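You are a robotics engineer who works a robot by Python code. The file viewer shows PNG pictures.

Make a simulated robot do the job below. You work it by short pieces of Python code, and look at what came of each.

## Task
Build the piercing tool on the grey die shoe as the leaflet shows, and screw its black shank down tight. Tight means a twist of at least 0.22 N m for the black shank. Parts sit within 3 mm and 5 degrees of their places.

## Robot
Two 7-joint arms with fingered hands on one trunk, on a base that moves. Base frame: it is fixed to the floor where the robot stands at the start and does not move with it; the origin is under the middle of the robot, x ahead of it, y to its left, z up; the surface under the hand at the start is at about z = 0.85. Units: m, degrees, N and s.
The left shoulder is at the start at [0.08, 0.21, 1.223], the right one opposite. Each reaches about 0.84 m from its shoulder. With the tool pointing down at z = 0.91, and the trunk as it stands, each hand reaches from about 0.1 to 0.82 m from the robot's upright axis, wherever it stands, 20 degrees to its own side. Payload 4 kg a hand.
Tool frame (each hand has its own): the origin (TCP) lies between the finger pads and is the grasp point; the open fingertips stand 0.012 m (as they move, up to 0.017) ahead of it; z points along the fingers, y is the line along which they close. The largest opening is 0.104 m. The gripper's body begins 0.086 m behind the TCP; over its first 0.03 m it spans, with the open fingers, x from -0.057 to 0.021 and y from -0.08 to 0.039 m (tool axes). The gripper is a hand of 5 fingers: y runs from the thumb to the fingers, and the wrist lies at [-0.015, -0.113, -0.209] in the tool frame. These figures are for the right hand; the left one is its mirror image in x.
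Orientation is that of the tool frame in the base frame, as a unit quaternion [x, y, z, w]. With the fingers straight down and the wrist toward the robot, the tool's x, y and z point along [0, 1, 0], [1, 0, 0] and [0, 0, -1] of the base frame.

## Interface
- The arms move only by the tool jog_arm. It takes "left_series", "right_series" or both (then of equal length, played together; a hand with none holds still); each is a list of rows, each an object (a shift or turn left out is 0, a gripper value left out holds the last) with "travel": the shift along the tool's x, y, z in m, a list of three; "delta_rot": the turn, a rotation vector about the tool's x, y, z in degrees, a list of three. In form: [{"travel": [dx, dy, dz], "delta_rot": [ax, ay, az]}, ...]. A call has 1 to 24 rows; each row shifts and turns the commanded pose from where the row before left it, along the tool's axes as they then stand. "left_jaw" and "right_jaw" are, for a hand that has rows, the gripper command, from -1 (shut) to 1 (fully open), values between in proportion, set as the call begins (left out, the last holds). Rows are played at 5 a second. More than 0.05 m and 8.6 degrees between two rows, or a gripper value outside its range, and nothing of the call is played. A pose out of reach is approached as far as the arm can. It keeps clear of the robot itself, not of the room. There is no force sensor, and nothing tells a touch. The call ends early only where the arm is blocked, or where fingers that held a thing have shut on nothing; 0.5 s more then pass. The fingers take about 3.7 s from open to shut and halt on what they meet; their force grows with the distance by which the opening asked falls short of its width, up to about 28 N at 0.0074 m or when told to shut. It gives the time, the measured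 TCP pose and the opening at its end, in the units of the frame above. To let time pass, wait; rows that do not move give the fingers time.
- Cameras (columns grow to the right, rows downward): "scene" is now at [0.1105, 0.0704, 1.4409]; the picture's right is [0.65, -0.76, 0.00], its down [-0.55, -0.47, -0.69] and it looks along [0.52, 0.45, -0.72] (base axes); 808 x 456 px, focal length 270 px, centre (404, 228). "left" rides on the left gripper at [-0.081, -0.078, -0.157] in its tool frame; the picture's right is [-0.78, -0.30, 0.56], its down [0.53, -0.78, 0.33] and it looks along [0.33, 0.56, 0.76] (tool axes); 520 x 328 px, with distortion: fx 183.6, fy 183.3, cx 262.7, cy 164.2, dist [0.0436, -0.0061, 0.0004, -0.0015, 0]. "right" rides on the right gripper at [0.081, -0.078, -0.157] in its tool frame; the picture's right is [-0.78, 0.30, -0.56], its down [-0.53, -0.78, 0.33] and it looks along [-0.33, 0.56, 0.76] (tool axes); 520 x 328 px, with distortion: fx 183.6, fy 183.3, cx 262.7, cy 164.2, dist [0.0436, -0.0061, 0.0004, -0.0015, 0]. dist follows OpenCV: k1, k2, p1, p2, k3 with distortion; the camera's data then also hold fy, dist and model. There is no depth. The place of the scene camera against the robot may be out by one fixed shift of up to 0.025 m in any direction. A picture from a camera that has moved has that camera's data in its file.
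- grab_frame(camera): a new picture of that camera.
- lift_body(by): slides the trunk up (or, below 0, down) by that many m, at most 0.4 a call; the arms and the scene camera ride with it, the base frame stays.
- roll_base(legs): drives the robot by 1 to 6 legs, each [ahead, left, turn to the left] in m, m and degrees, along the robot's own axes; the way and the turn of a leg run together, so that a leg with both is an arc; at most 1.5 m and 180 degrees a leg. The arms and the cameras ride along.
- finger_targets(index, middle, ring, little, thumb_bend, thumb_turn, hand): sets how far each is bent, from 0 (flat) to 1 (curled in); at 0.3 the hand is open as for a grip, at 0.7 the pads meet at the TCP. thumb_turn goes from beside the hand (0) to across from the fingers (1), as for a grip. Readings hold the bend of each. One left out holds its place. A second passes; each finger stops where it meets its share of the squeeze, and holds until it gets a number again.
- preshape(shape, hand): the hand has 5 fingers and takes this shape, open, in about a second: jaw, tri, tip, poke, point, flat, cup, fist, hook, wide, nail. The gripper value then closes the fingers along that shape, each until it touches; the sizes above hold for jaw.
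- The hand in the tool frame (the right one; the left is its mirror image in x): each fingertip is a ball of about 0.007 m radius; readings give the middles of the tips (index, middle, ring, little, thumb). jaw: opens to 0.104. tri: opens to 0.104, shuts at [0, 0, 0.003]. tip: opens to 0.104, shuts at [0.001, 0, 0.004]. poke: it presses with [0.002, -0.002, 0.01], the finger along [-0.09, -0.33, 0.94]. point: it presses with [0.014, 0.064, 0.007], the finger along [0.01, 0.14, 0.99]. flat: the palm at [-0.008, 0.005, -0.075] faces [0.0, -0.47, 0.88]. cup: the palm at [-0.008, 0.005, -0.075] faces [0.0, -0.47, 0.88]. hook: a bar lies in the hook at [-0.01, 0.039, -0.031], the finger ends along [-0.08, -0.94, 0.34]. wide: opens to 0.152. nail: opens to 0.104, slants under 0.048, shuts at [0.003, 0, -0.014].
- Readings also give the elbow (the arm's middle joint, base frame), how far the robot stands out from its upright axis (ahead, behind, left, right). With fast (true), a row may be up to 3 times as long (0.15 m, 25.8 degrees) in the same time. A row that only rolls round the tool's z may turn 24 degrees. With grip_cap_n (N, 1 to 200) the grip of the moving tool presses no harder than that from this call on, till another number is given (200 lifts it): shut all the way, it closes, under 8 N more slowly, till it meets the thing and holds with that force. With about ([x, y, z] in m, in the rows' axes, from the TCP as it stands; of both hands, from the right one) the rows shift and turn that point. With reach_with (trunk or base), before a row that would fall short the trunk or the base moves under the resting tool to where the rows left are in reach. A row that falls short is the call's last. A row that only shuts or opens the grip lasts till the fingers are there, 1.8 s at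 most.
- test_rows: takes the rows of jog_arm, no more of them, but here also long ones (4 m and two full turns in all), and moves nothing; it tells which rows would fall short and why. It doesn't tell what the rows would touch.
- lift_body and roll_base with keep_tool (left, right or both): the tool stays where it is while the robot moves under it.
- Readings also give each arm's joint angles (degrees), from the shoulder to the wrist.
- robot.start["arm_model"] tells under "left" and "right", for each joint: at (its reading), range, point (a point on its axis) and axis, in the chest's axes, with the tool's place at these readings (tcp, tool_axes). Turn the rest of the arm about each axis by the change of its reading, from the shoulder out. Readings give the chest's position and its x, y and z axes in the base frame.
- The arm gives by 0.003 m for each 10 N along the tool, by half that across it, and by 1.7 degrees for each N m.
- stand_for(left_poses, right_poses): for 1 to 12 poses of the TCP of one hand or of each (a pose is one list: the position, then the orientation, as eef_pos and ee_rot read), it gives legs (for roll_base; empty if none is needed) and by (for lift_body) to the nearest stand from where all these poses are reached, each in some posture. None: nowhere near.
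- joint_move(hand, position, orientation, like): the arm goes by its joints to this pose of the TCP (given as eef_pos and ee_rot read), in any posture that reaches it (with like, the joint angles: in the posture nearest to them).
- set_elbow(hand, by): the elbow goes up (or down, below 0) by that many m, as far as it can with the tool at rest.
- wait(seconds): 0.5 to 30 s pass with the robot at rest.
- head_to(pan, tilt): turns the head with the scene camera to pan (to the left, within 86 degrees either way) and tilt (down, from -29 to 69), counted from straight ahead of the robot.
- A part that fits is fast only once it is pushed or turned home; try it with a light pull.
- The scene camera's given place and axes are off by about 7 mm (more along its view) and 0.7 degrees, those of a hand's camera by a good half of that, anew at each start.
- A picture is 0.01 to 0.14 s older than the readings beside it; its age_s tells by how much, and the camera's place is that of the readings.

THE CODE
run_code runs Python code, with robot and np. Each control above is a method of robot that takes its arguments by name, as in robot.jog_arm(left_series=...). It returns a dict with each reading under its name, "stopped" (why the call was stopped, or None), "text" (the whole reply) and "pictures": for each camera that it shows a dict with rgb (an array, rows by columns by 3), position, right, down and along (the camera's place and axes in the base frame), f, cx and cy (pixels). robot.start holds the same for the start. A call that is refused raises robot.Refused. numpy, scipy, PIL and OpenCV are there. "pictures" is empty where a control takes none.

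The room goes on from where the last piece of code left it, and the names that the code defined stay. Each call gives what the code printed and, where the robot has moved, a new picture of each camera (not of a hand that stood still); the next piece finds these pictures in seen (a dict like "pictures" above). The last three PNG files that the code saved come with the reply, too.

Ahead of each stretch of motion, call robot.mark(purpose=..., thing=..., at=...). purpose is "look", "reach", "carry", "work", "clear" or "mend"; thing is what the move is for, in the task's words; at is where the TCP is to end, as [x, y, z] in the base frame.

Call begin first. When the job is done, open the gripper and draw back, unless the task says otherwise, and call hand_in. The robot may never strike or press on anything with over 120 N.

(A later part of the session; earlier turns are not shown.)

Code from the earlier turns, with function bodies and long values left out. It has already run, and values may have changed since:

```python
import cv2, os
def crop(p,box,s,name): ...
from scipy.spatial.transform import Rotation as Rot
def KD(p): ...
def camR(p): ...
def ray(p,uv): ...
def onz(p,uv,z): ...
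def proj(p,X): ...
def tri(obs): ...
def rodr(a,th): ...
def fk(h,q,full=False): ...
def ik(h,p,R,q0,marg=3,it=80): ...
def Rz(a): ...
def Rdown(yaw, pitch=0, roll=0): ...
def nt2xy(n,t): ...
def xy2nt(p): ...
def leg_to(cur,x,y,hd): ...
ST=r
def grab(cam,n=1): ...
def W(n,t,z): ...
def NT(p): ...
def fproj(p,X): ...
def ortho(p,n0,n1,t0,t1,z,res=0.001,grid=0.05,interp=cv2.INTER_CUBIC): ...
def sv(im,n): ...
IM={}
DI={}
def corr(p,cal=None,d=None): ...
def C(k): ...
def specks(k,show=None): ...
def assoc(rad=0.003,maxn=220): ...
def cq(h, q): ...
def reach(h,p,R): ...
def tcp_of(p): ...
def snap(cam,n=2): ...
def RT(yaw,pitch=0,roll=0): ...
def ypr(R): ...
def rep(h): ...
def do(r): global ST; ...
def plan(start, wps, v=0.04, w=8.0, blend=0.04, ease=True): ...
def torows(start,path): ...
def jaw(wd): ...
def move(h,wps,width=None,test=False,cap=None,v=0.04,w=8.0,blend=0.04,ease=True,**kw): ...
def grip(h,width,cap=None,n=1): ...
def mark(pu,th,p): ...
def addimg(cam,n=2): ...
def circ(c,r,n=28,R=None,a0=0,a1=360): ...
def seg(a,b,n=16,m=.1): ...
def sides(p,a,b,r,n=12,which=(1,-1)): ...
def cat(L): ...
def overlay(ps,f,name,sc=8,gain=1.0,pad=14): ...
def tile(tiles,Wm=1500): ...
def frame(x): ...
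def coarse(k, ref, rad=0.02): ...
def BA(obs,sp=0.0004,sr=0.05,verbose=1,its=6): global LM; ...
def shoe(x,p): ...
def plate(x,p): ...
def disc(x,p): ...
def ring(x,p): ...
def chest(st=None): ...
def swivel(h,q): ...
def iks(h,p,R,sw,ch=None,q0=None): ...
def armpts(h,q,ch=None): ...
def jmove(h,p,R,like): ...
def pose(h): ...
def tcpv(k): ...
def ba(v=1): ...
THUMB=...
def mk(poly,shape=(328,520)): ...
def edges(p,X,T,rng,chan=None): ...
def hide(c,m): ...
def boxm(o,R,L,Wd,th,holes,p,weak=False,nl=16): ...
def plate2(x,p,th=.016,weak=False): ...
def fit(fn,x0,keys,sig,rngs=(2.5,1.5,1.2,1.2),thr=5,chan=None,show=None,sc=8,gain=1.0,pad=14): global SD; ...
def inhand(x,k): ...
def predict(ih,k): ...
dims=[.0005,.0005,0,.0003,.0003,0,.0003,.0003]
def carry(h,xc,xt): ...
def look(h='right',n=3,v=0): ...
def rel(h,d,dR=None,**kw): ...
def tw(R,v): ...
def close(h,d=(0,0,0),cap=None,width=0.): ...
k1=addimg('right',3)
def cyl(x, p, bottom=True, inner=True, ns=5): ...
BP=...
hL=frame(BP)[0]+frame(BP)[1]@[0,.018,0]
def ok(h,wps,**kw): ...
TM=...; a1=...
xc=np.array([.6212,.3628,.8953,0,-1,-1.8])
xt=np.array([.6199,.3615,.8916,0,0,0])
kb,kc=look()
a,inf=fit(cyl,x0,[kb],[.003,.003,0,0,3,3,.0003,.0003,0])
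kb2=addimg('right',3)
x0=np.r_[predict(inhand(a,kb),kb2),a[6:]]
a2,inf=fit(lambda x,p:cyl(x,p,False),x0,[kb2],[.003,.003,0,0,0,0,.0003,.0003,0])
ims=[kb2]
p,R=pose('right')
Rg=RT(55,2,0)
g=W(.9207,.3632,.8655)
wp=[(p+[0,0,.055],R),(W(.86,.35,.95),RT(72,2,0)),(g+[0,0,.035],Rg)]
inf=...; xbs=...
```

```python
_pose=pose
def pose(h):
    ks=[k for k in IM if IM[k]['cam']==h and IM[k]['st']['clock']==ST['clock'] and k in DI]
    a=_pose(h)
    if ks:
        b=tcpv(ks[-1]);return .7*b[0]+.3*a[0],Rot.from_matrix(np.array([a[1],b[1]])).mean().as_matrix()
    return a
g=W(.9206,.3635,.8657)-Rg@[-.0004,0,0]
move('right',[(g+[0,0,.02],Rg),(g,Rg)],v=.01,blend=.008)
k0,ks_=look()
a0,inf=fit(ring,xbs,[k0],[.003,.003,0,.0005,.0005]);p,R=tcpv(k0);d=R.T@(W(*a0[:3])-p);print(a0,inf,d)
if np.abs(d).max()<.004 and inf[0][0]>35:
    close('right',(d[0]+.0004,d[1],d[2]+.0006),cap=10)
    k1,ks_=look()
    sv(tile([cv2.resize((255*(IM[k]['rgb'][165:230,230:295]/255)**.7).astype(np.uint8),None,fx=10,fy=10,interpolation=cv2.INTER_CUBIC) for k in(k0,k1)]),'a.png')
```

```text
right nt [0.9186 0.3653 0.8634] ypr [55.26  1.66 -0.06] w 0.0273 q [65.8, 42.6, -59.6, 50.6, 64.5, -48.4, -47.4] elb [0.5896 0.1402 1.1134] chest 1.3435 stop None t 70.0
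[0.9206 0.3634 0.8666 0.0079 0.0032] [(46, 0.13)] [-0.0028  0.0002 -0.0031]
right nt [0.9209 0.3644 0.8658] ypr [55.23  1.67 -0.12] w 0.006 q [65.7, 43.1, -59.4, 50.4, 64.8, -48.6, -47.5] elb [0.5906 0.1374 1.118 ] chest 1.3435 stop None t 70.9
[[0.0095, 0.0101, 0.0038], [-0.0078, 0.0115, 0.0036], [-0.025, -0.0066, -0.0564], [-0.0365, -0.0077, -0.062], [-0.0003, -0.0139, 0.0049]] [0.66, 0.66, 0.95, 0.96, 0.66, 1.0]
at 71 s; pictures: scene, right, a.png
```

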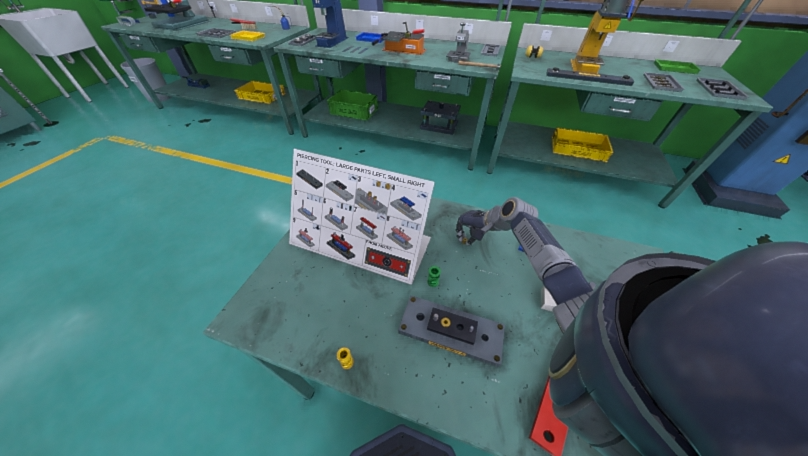

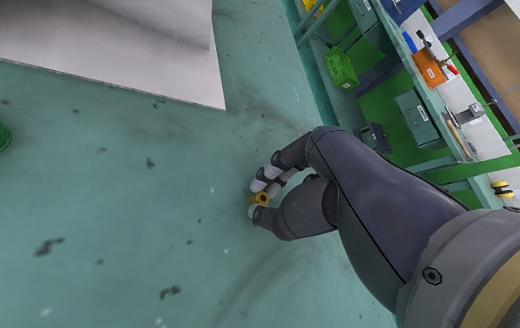

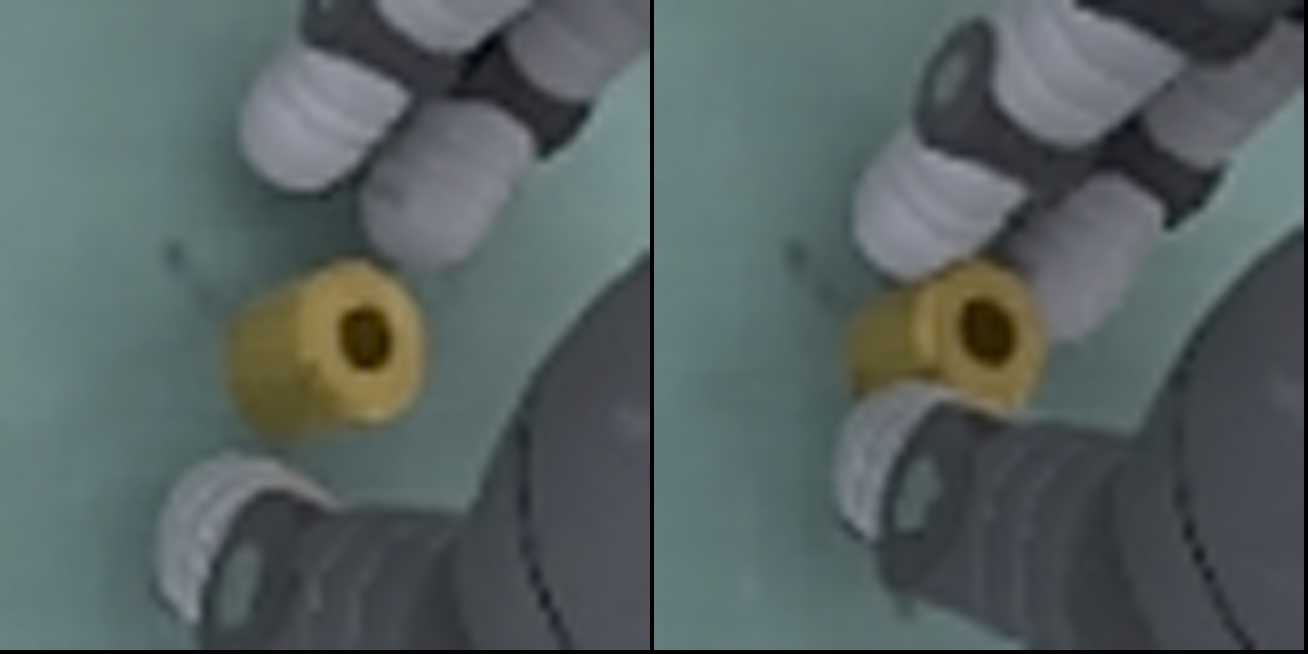

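```python
TM2=mk([[(245,210),(250,204),(257,202),(263,204),(275,206),(275,240),(240,240)]]);IM[k1]['mask']=TM2
a0,inf=fit(cyl,np.r_[a0[:3],0,0,0,.0078,.0032,.0145],[k0,'r36'],[.003,.003,0,0,0,0,.0003,.0003,.002]);print('free',a0,inf)
a1,inf=fit(cyl,a0,[k1],[.003,.003,0,0,3,3,.0003,.0003,0]);print('table',a1,inf,inhand(a1,k1)[0])
hS=frame(BP)[0]+frame(BP)[1]@[0,-.018,0];print(NT(hS))
mark('carry','small brass bush',hS+[0,0,.012])
p,R=pose('right')
wp=[(p+[0,0,.07],R),(hS+[0,0,.055],RT(125,2,0)),(hS+[0,0,.0215],RT(125,2,0))]
if ok('right',wp,w=8.4,v=.035,blend=.03):
    move('right',wp,w=8.4,v=.035,blend=.03)
    kb,kc=look(v=2);IM[kb]['mask']=TM2
    x0=np.r_[predict(inhand(a1,k1),kb),a1[6:]];x0[3]=0;print('pred',x0)
    a,inf=fit(cyl,x0,[kb],[.003,.003,0,0,3,3,.0003,.0003,0]);print('hand',a,inf,inhand(a,kb)[0])
    overlay([kb,kc],lambda p:np.vstack([cyl(a,p)[0],circ(hS,.008,40)[0]]),'a.png',sc=14,gain=1.5,pad=14)
```

```text
free [0.9208 0.3634 0.8666 0.     0.     0.     0.0079 0.0033 0.0142] [(76, 0.19), (77, 0.11)]
table [ 0.9213  0.3641  0.8666  0.     -1.293   0.9841  0.0079  0.0035  0.0142] [(55, 0.15)] [-0.0004  0.0005 -0.0005]
[0.62   0.3257 0.8904]
right nt [0.6183 0.3266 0.9116] ypr [124.5    2.16  -0.23] w 0.0084 q [106.8, 6.9, -69.1, 97.8, 44.8, -114.8, -105.4] elb [0.4059 0.1944 1.0432] chest 1.3431 stop None t 74.1
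scene [ 5.6 10.   4.5] [ 0.19  0.16 -0.33] sd [0.6 6.2 6.7] [0.03 0.03 0.03]
left [-1.7  0.5 -2.4] [-0.55 -0.15 -0.06] sd [1.  0.7 1.3] [0.05 0.06 0.05]
right [-0.   0.1  3.6] [-0.25 -0.    0.08] sd [0.9 0.6 1.2] [0.03 0.02 0.03]
shift [-0.0005 -0.     -0.0067] zt 0.8509 0.0016
r42 (49, 0.15) [-0.2 -0.3 -0.2] [-0.05 -0.06  0.02]
s43 (136, 0.11) [-0.   0.  -0.1] [-0.  0.  0.]
pred [ 0.6191  0.3274  0.912   0.     -0.9094 -0.6903  0.0079  0.0035  0.0142]
hand [ 0.6204  0.3294  0.912   0.     -0.9525  2.233   0.008   0.0036  0.0142] [(49, 0.21)] [-0.0025  0.0014 -0.0004]
at 74 s; pictures: scene, right, a.png
```

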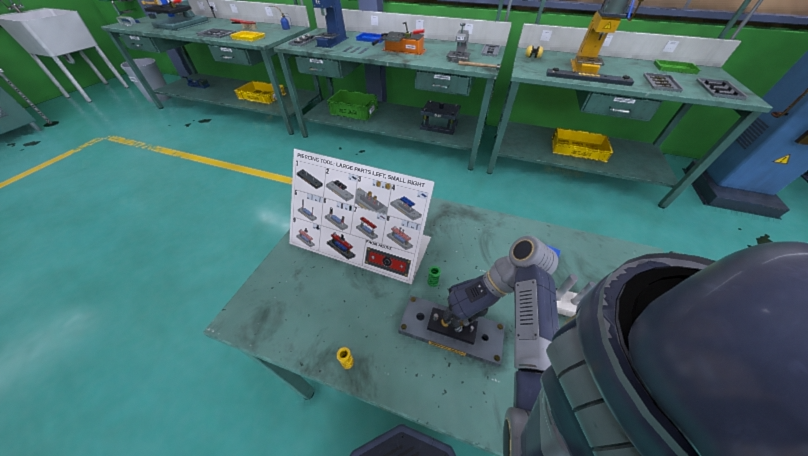

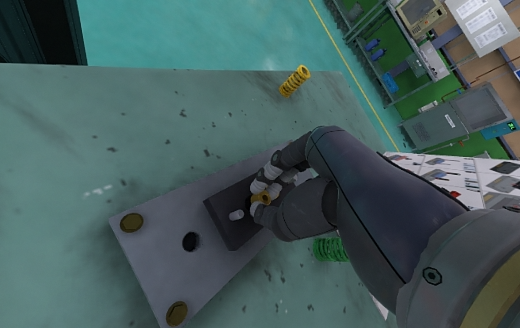

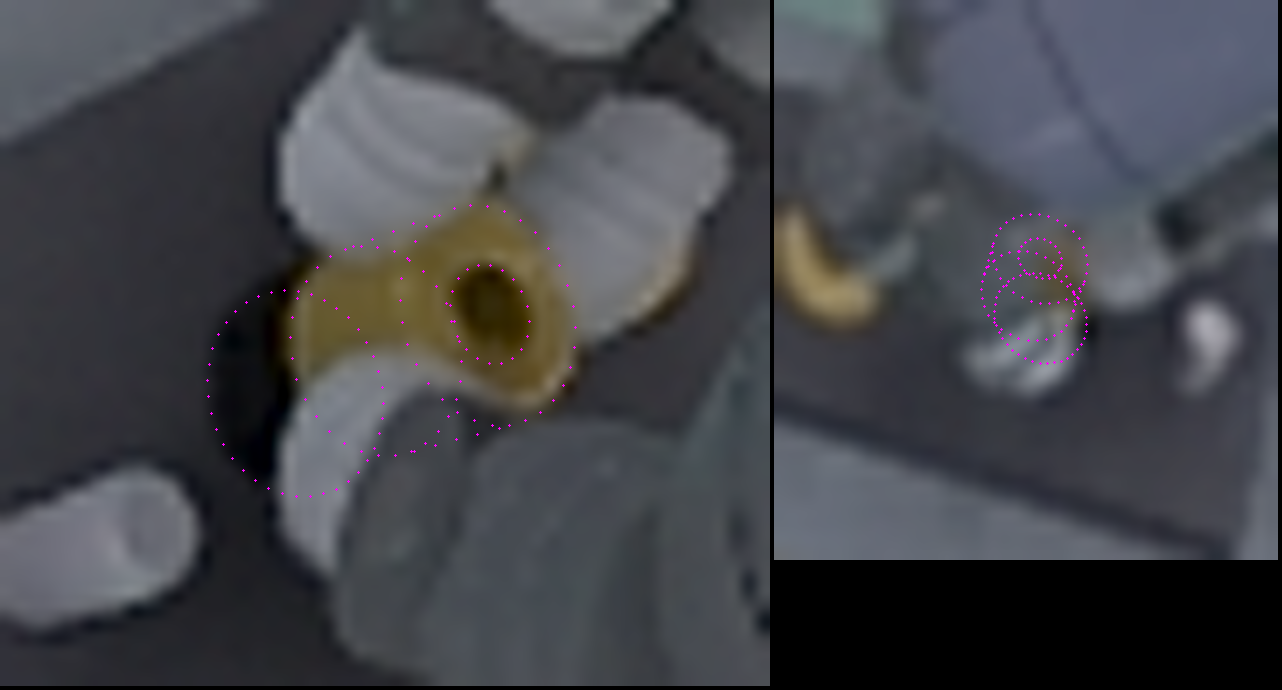

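```python
print(ST['right_fingertips'])
do(robot.set_elbow(hand='right',by=.05));rep('right')
kb,kc=look();IM[kb]['mask']=mk([[(245,210),(250,203),(257,200),(263,202),(266,204),(275,204),(275,240),(240,240)],[(248,180),(262,184),(261,192),(256,195),(250,194)]]);TM3=IM[kb]['mask']
x0=np.r_[predict(inhand(a,'r42'),kb),a1[6:]];x0[3]=0;print('pred',x0)
a,inf=fit(cyl,x0,[kb],[.003,.003,0,0,3,3,.0002,.0003,0]);print('hand',a,inf,inhand(a,kb)[0],SD[:6],ST['right_fingertips'])
sv(tile([cv2.resize((255*(IM[k]['rgb'][172:222,236:286]/255)**.7).astype(np.uint8),None,fx=14,fy=14,interpolation=cv2.INTER_CUBIC) for k in(k1,kb)]),'b.png')
overlay([kb,kc],lambda p:np.vstack([cyl(a,p)[0],circ(hS,.008,40)[0]]),'a.png',sc=14,gain=1.5,pad=14)
```

```text
[[0.0087, 0.0084, 0.0047], [-0.0099, 0.0111, 0.0046], [-0.0245, -0.0041, -0.0646], [-0.0366, -0.0055, -0.0698], [0.0003, -0.0122, 0.0016]]
right nt [0.6181 0.3268 0.9117] ypr [124.49   2.12  -0.2 ] w 0.0084 q [106.8, 6.9, -69.2, 97.8, 44.8, -114.7, -105.3] elb [0.4059 0.1944 1.0432] chest 1.343 stop None t 74.5
pred [ 0.6202  0.3296  0.9121  0.     -1.0206  2.2276  0.0079  0.0035  0.0142]
hand [ 0.6202  0.3301  0.9121  0.     -5.0483  2.8026  0.0079  0.0034  0.0142] [(41, 0.12)] [-0.0028  0.0019 -0.0004] [0.0001 0.0001 0.     0.     1.9439 1.4264] [[0.0087, 0.0084, 0.0047], [-0.0099, 0.0111, 0.0046], [-0.0245, -0.0041, -0.0646], [-0.0366, -0.0055, -0.0698], [0.0003, -0.0122, 0.0016]]
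at 75 s; pictures: scene, b.png, a.png
```

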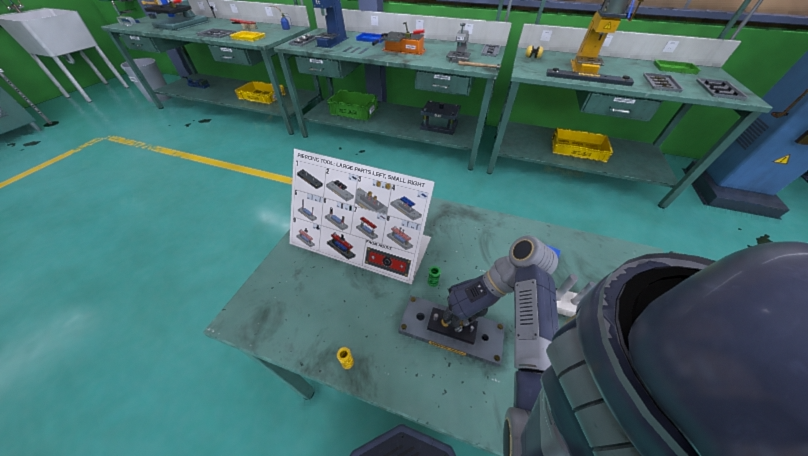

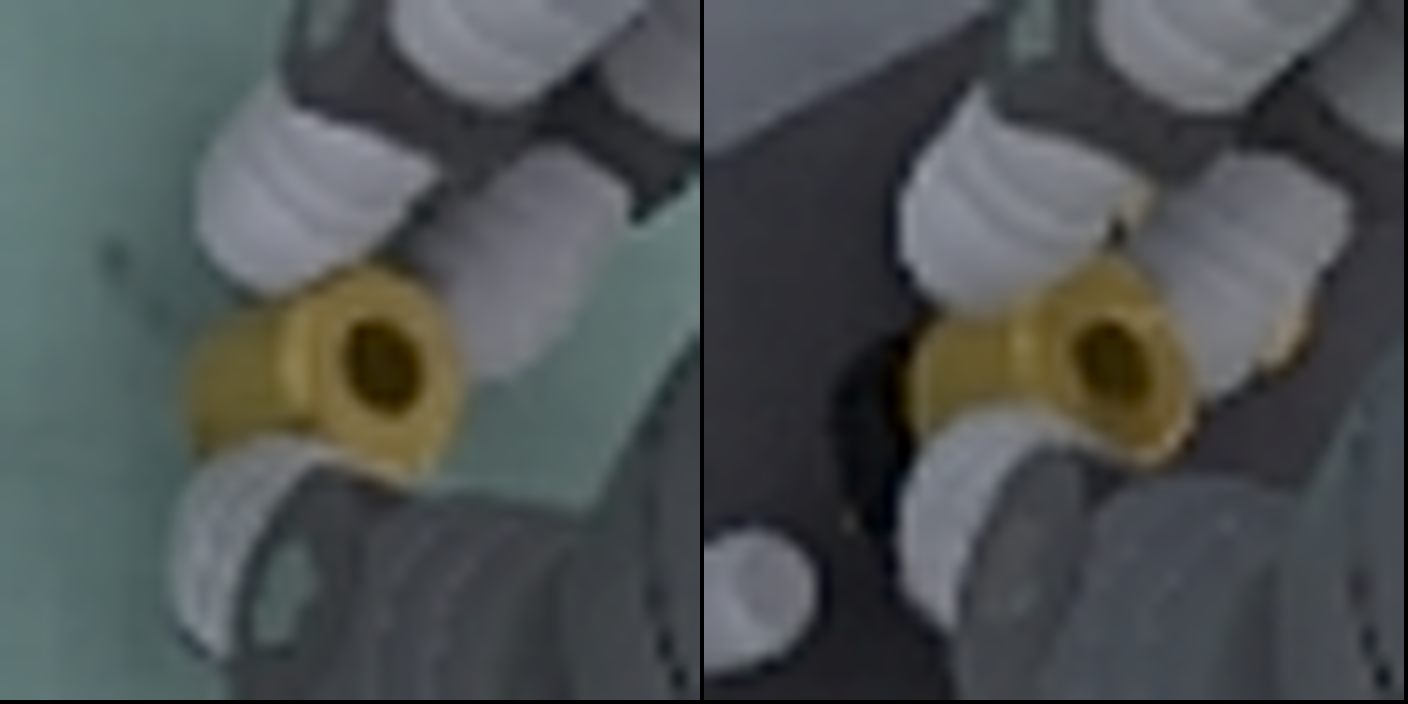

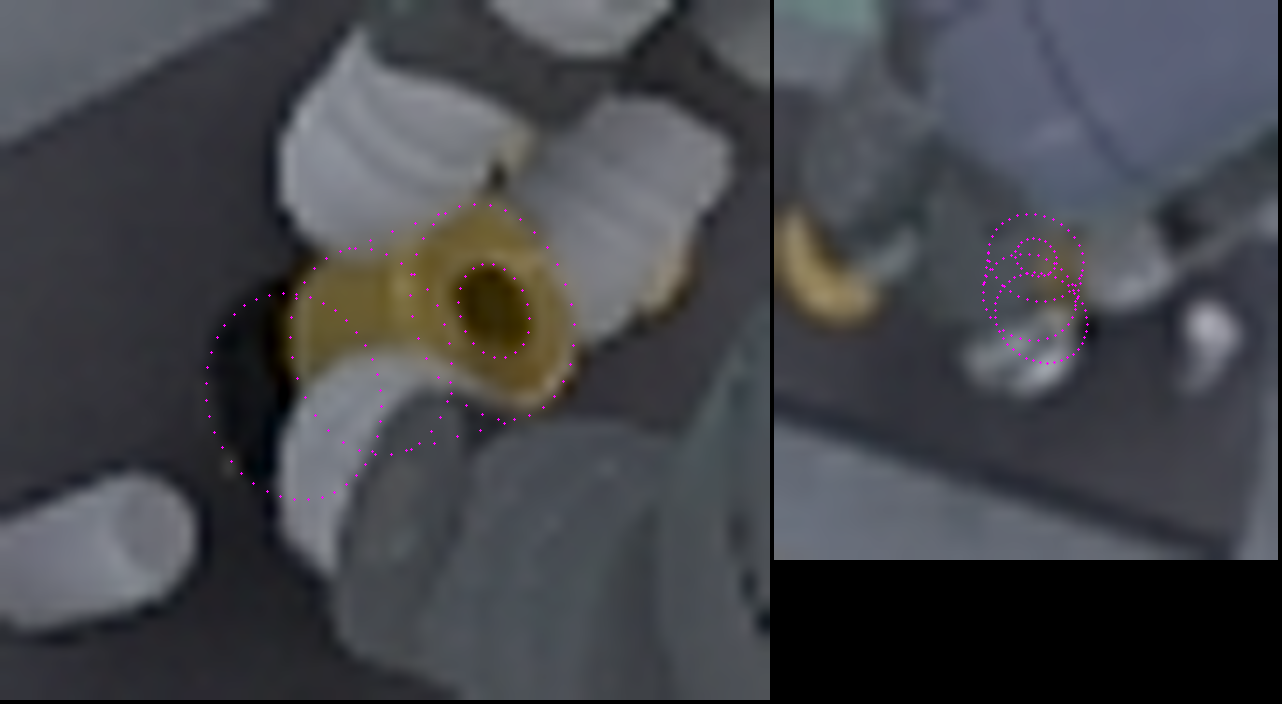

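```python
xc=np.array([.6195,.3279,.8975,0,-2,1.5]);xt=np.array([.6200,.3256,.8920,3,0,0])
move('right',[carry('right',xc,xt)],v=.002)
kp=kb;kb,kc=look();IM[kb]['mask']=TM3
x0=np.r_[predict(inhand(a,kp),kb),a1[6:]];x0[3]=0;print('pred',x0)
for dz in(0,.0015):
    b,inf=fit(cyl,x0+[0,-dz*.7,dz,0,0,0,0,0,0],[kb],[.003,.003,0,0,3,3,.0002,.0003,0]);o,R=frame(b);print('hand',b,inf,inhand(b,kb)[0],'bottom',NT(o-R[:,2]*.0155))
print(ST['right_fingertips'])
overlay([kb,kc],lambda p:circ(hS,.008,30)[0],'a.png',sc=18,gain=1.6,pad=12)
```

```text
right nt [0.62   0.3238 0.9071] ypr [127.89   2.73  -2.45] w 0.0084 q [107.5, 7.0, -69.2, 96.6, 45.0, -114.9, -110.6] elb [0.41   0.1922 1.0423] chest 1.343 stop None t 76.0
pred [ 0.6216  0.3273  0.9074  0.     -3.3044  1.0763  0.0079  0.0035  0.0142]
hand [ 0.6215  0.3275  0.9074  0.     -4.8252  1.0339  0.0079  0.0034  0.0142] [(44, 0.18)] [-0.0028  0.002  -0.0003] bottom [0.6212 0.3262 0.892 ]
hand [ 0.6213  0.3261  0.9089  0.     -3.6684  0.7166  0.0078  0.0033  0.0142] [(44, 0.19)] [-0.0019  0.0011 -0.0019] bottom [0.6211 0.3251 0.8934]
[[0.0087, 0.0084, 0.0047], [-0.0099, 0.0111, 0.0046], [-0.0245, -0.0041, -0.0646], [-0.0366, -0.0055, -0.0698], [0.0003, -0.0122, 0.0016]]
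at 76 s; pictures: scene, right, a.png
```

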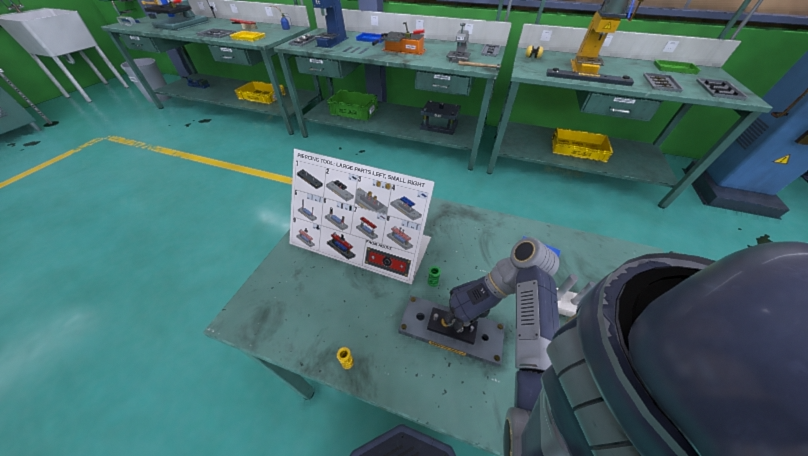

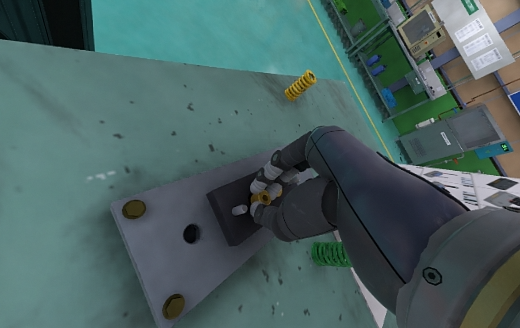

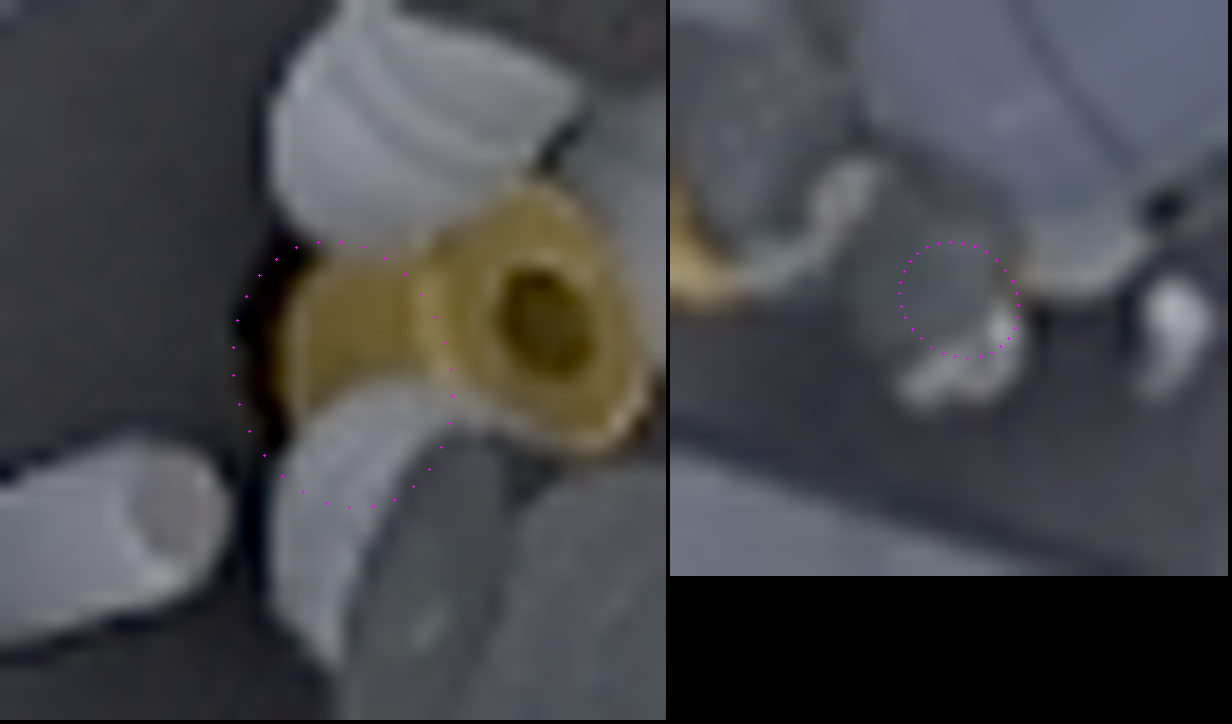

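```python
xc=np.array([.6211,.3256,.8927,0,-1,.3]);xt=np.array([.6200,.3255,.8917,0,0,0])
p,R=carry('right',xc,xt)
move('right',[(p,R),(p-[0,0,.0036],R)],v=.0016,blend=.0002,ease=False)
kp=kb;kb,kc=look();IM[kb]['mask']=TM3
x0=np.r_[predict(inhand(b,kp),kb),a1[6:]];x0[3]=0;print('pred',x0)
b2,inf=fit(lambda x,p:cyl(x,p,False),x0,[kb],[.003,.003,0,0,0,0,.0002,.0003,0]);print('hand',b2,inf,inhand(b2,kb)[0])
print(ST['right_fingertips'])
overlay([kb,kc],lambda p:circ(hS,.008,30)[0],'a.png',sc=18,gain=1.6,pad=12)
```

```text
right nt [0.6196 0.3238 0.9039] ypr [127.98   3.17  -2.6 ] w 0.0089 q [103.8, 5.8, -64.0, 95.9, 43.6, -115.5, -112.3] elb [0.4066 0.2026 1.0433] chest 1.3422 stop None t 77.3
pred [ 0.6208  0.3258  0.9061  0.     -3.2333  0.8998  0.0079  0.0035  0.0142]
hand [ 0.6203  0.3255  0.9061  0.     -3.2333  0.8998  0.008   0.0035  0.0142] [(39, 0.2)] [-0.0014  0.0011 -0.0019]
[[0.009, 0.0064, 0.0029], [-0.0086, 0.0113, 0.0033], [-0.0245, -0.0041, -0.0646], [-0.0366, -0.0055, -0.0698], [0.0003, -0.0122, 0.0016]]
at 77 s; pictures: scene, a.png
```

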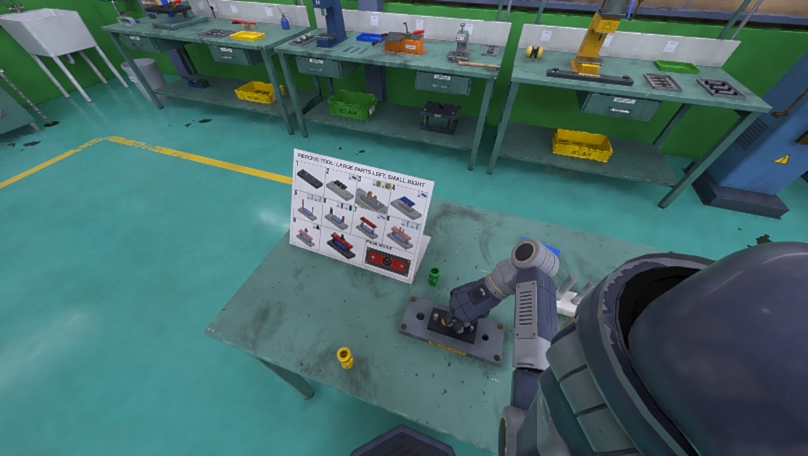

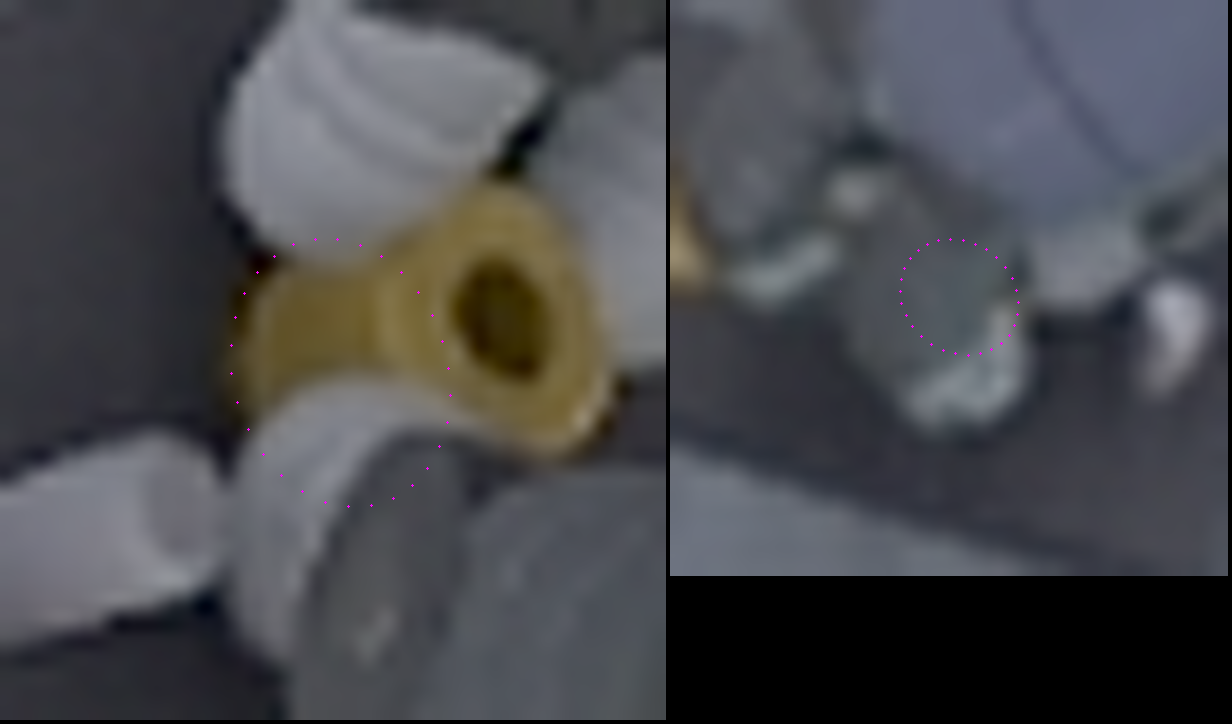

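```python
rel('right',[-.0001,.0003,-.002],v=.001)
kp=kb;kb=addimg('right',3);ba(0);IM[kb]['mask']=TM3
x0=np.r_[predict(inhand(b2,kp),kb),a1[6:]];x0[3]=0;print('pred',x0)
b3,inf=fit(lambda x,p:cyl(x,p,False),x0,[kb],[.003,.003,0,0,0,0,.0002,.0003,0]);print('hand',b3,inf,inhand(b3,kb)[0])
ims=[kb]
if np.linalg.norm(b3[:2]-x0[:2])<.0006:
    mark('clear','small brass bush',hS+[0,0,.05])
    grip('right',.02)
    ims.append(addimg('right',3));ba(0)
overlay(ims,lambda p:circ(hS,.008,30)[0],'a.png',sc=16,gain=1.6,pad=14)
```

```text
right nt [0.6194 0.3242 0.9035] ypr [127.97   3.    -2.51] w 0.009 q [103.7, 5.7, -64.0, 96.0, 43.4, -115.5, -112.3] elb [0.4066 0.2026 1.0433] chest 1.3423 stop None t 78.1
pred [ 0.6204  0.3255  0.906   0.     -3.4093  0.8835  0.0079  0.0035  0.0142]
hand [ 0.6203  0.326   0.906   0.     -3.4093  0.8835  0.0079  0.0035  0.0142] [(36, 0.15)] [-0.0017  0.0015 -0.0019]
right nt [0.619  0.3263 0.9033] ypr [128.06   3.03  -2.46] w 0.0213 q [103.7, 5.5, -64.1, 95.9, 43.2, -115.3, -112.3] elb [0.4042 0.2034 1.0453] chest 1.3422 stop None t 79.4
[[0.009, 0.0128, 0.0027], [-0.0085, 0.0163, 0.0023], [-0.0245, -0.0041, -0.0646], [-0.0366, -0.0055, -0.0698], [0.0009, -0.0155, 0.0015]] [0.66, 0.64, 1.0, 1.0, 0.61, 1.0]
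at 79 s; pictures: scene, right, a.png
```

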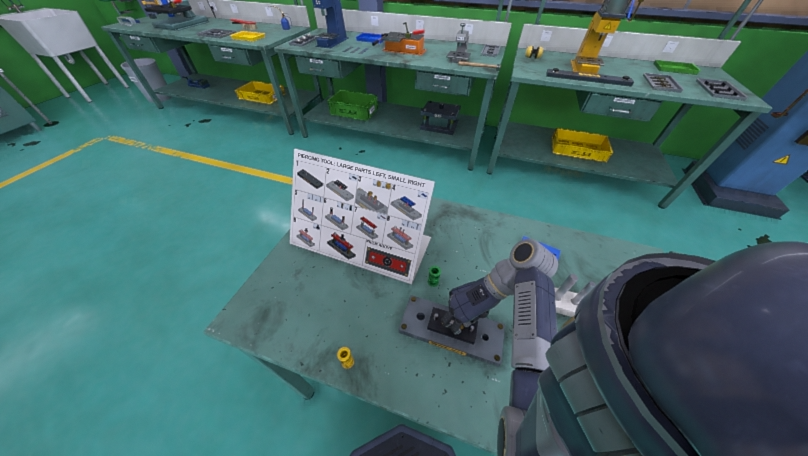

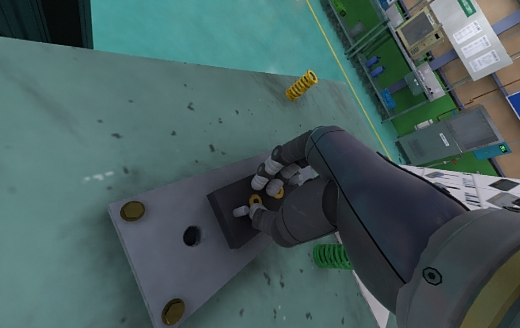

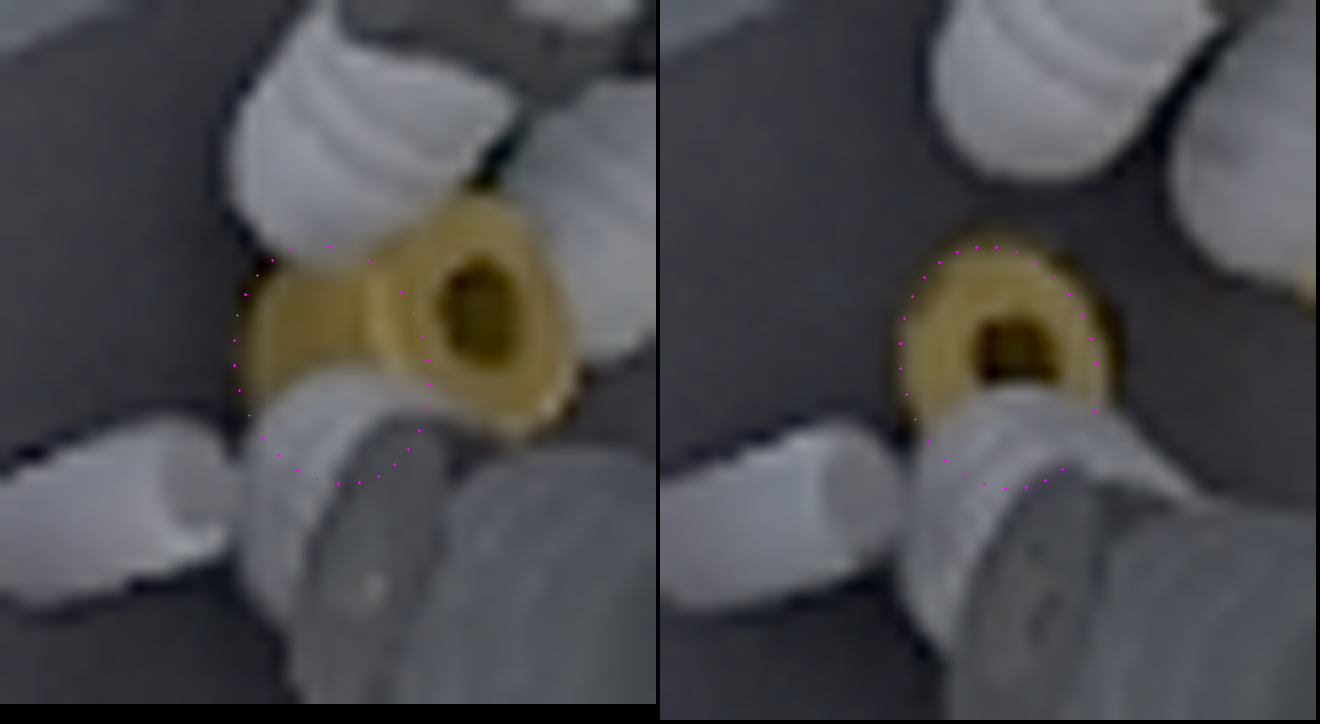

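```python
p,R=pose('right');Rg=RT(-12,0.5,0)
g=W(.9635,.1325,.8636)
mark('reach','blue stripper plate',g)
move('right',[(p+[0,0,.03],R)],v=.015)
wp=[(W(.66,.32,.96),RT(118,1,0)),(W(.87,.26,.97),RT(45,0,0)),(g+[0,0,.045],Rg)]
if ok('right',wp,w=8.4,v=.04):
    move('right',wp,w=8.4,v=.04,width=.078,cap=20,blend=.08)
    k,ks_=look(v=2)
    BLU=[.116,.056,.044,.005,.0042,.018,.005,.0034]
    fu=lambda x,p:plate2(x,p,.0135,2)
    xu,inf=fit(fu,np.r_[.9635,.1325,.864,168,0,0,BLU],[k],[.005,.005,0,3,0,0]+dims,show='a.png',sc=6);print(xu,inf)
    xu,inf=fit(fu,xu,[k,'r6','s1','s25','r15'],[.005,.005,.003,3,0,0]+dims);print(xu,inf)
    for h_,r_ in((hL,(.011,.005)),(hS,(.008,.0033))): print(fit(ring,[*NT(h_),*r_],[ims[-1] if r_[0]<.01 else 'r35',ks_],[.003]*3+[.001]*2,show='b.png',pad=25))
```

```text
right nt [0.6225 0.3248 0.9309] ypr [127.87   3.15  -2.5 ] w 0.0193 q [106.7, 12.0, -71.6, 99.4, 52.4, -115.1, -103.8] elb [0.4209 0.1683 1.0488] chest 1.3433 stop None t 80.5
right nt [0.9606 0.1331 0.9088] ypr [-12.05   0.59   0.07] w 0.0791 q [74.5, 35.0, -34.3, 62.1, 10.6, -55.1, 13.8] elb [0.5447 0.1378 1.0887] chest 1.3423 stop None t 85.3
scene [ 5.5 10.1  4.4] [ 0.2   0.17 -0.34] sd [0.6 6.2 6.7] [0.02 0.03 0.03]
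left [-1.8  0.5 -2.6] [-0.55 -0.15 -0.07] sd [0.9 0.7 1.2] [0.05 0.06 0.05]
right [ 0.1 -0.   3.4] [-0.28 -0.    0.06] sd [0.9 0.5 1.1] [0.02 0.02 0.03]
shift [-0.0005  0.     -0.0066] zt 0.8513 0.0015
r52 (35, 0.15) [-0.2 -0.1 -0.7] [0.02 0.04 0.04]
s53 (163, 0.11) [-0.   0.  -0.1] [ 0.    0.   -0.01]
[  0.9635   0.1327   0.864  167.8256   0.       0.       0.1156   0.056    0.044    0.0052   0.0042   0.018    0.0052   0.0034] [(129, 0.1)]
[  0.9633   0.1329   0.8647 167.869    0.       0.       0.1157   0.0559   0.044    0.0049   0.0041   0.018    0.0051   0.0033] [(128, 0.1), (132, 0.1), (135, 0.1), (129, 0.1), (0, None)]
(array([0.62  , 0.3615, 0.8916, 0.0108, 0.005 ]), [(46, 0.2), (48, 0.11)])
(array([0.6196, 0.3256, 0.8915, 0.0079, 0.0027]), [(41, 0.31), (48, 0.01)])
at 85 s; pictures: scene, right, a.png, b.png
```

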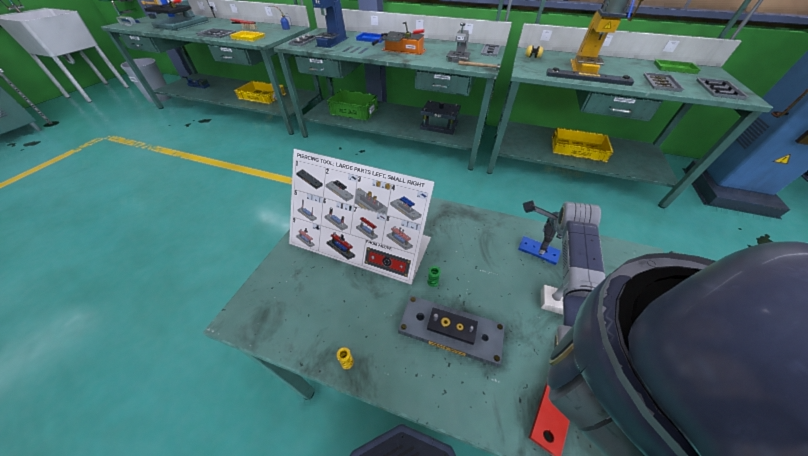

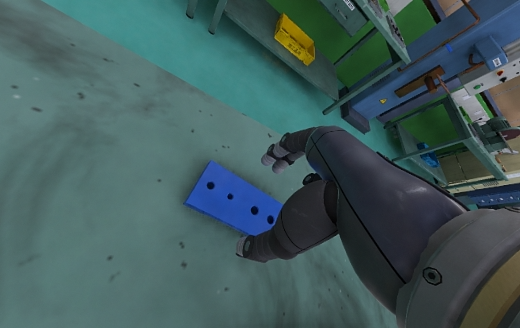

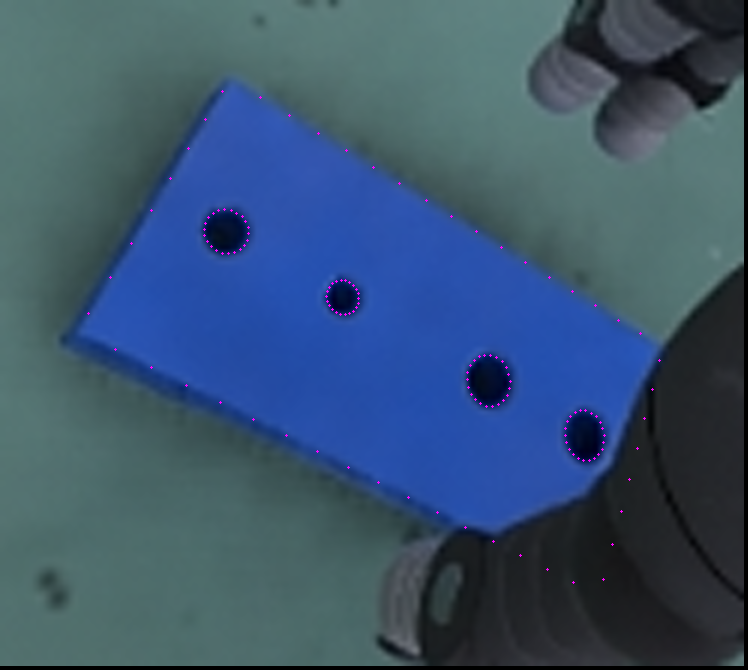

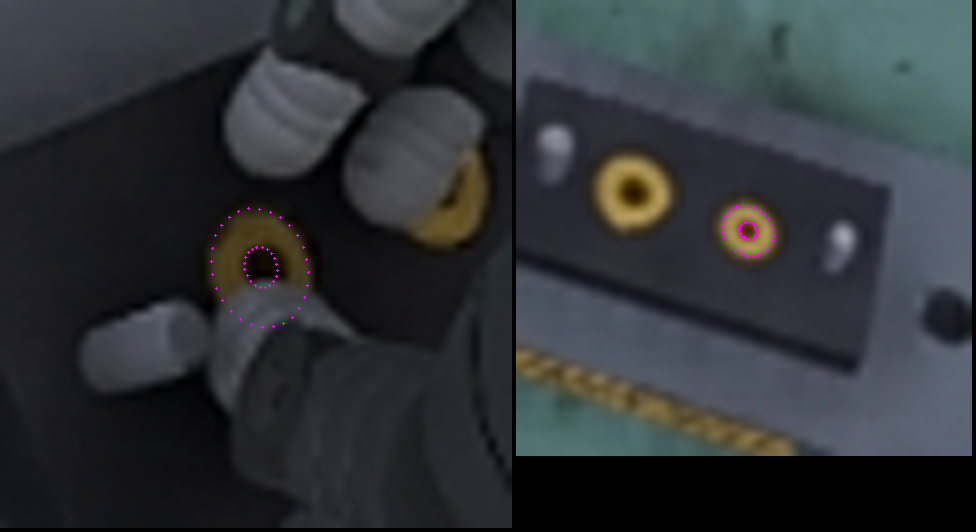

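```python
ZT=(.8505,.00003);ba(0)
g=W(.9634,.1328,.8642)
move('right',[(g+[0,0,.025],Rg),(g,Rg)],v=.014,blend=.01)
k0,ks_=look();IM[k0]['mask']=mk([THUMB])
xu[2]=.864;xu[6:]=BLU
a0,inf=fit(fu,xu,[k0],[.005,.005,0,3,0,0]+dims);p,R=tcpv(k0);d=R.T@(W(*a0[:3])-p);print(a0,inf,d)
if np.abs(d).max()<.004 and inf[0][0]>60:
    close('right',(d[0],d[1],d[2]+.0006),cap=20)
    k1,ks_=look();IM[k1]['mask']=mk([THUMB])
    a1,inf=fit(fu,a0,[k1],[.005,.005,0,3,0,0]+dims,show='a.png',sc=7);print(a1,inf,inhand(a1,k1)[0])
    print(fit(fu,a0,[k1,ks_],[.005,.005,.003,3,3,3]+dims))
```

```text
right nt [0.9651 0.1324 0.8648] ypr [-12.04   0.59   0.12] w 0.0791 q [72.3, 35.0, -33.8, 53.0, 10.4, -46.6, 13.9] elb [0.5455 0.1449 1.0863] chest 1.3423 stop None t 86.6
[  0.9632   0.1332   0.864  167.9158   0.       0.       0.1148   0.056    0.044    0.005    0.0042   0.018    0.0051   0.0031] [(80, 0.09)] [ 0.     -0.0017  0.0004]
right nt [0.9633 0.1324 0.8639] ypr [-12.03   0.68   0.09] w 0.0618 q [72.6, 34.6, -33.8, 53.6, 10.2, -46.7, 13.8] elb [0.5427 0.1443 1.0849] chest 1.3423 stop None t 87.5
[[0.0089, 0.0349, 0.0041], [-0.0082, 0.0349, 0.0043], [-0.0255, -0.0068, -0.055], [-0.0356, -0.0079, -0.0617], [0.0005, -0.0407, 0.0029]] [0.48, 0.48, 0.95, 0.96, 0.44, 0.99]
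[  0.9626   0.1334   0.864  167.7507   0.       0.       0.1149   0.0559   0.044    0.005    0.0043   0.018    0.0051   0.0031] [(82, 0.11)] [ 0.0008 -0.0012  0.    ]
(array([  0.9628,   0.1332,   0.8635, 168.1401,   0.3439,  -1.7382,   0.1152,   0.0554,   0.044 ,   0.0036,   0.0042,   0.018 ,   0.0049,   0.0031]), [(83, 0.1), (127, 0.19)])
at 88 s; pictures: scene, right, a.png
```

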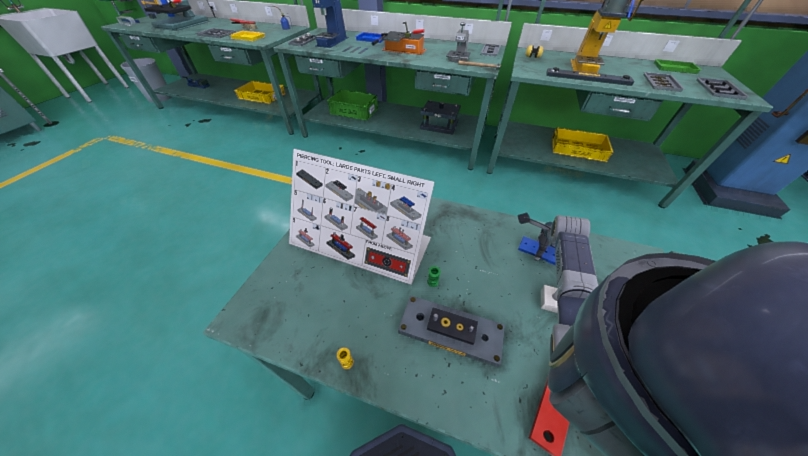

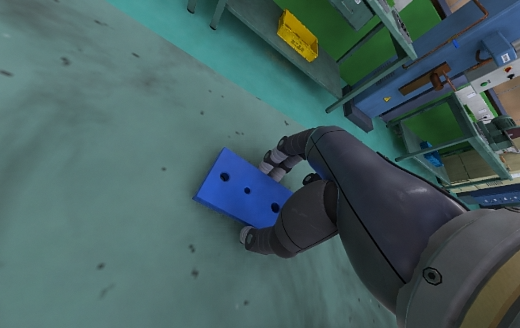

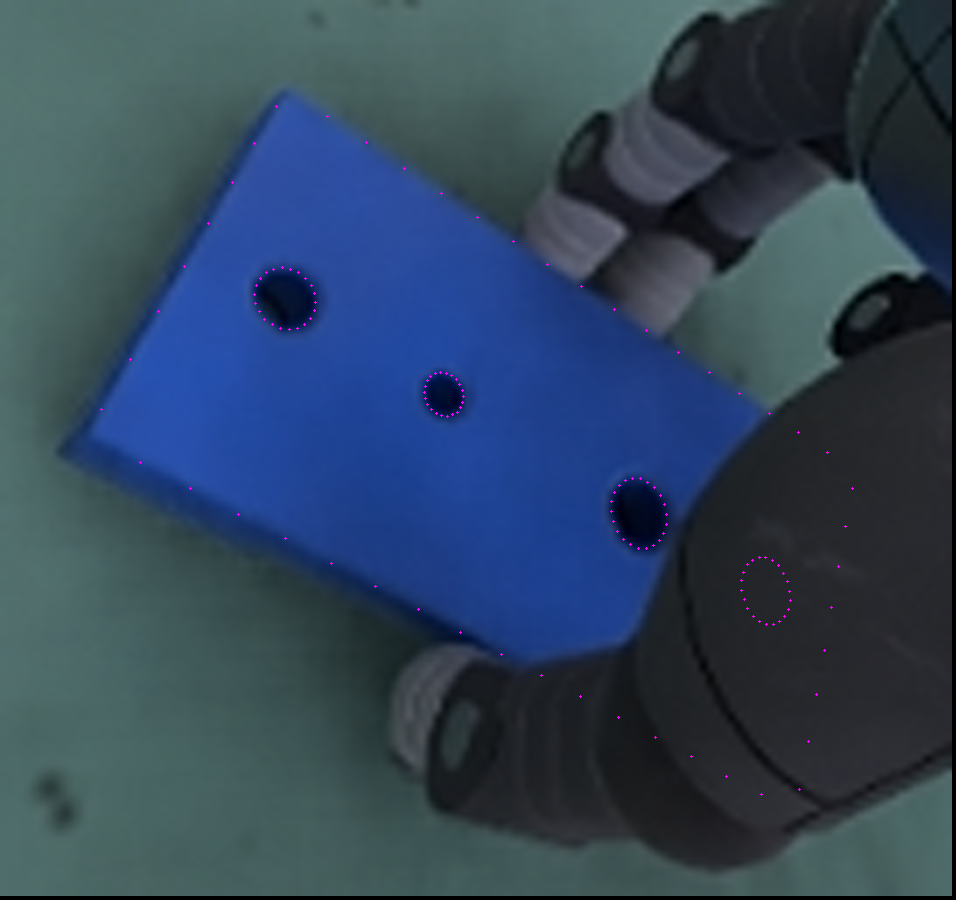

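```python
grip('right',0.)
k1,ks_=look();IM[k1]['mask']=mk([THUMB])
a1,inf=fit(fu,a0,[k1],[.005,.005,0,3,0,0]+dims,show='a.png',sc=7);print(a1,inf,inhand(a1,k1)[0])
print(fit(fu,a0,[k1,ks_],[.005,.005,.003,3,3,3]+dims))
```

```text
right nt [0.9628 0.1322 0.8648] ypr [-12.03   0.74   0.08] w 0.0485 q [72.6, 34.6, -33.8, 53.5, 10.3, -46.7, 13.8] elb [0.5427 0.1443 1.0849] chest 1.3423 stop None t 88.5
[[0.0087, 0.031, 0.0044], [-0.0093, 0.0312, 0.004], [-0.0245, -0.0073, -0.0585], [-0.036, -0.0084, -0.0643], [-0.0007, -0.0342, 0.0028]] [0.51, 0.51, 0.97, 0.99, 0.51, 1.0]
[  0.962    0.1335   0.864  167.6234   0.       0.       0.1148   0.0559   0.044    0.005    0.0043   0.018    0.0052   0.0031] [(82, 0.1)] [ 0.0007 -0.0009 -0.0001]
(array([  0.9622,   0.1334,   0.8636, 168.1366,   0.2997,  -2.7333,   0.115 ,   0.0547,   0.044 ,   0.0036,   0.0042,   0.018 ,   0.005 ,   0.0032]), [(83, 0.1), (127, 0.11)])
at 88 s; pictures: scene, right, a.png
```

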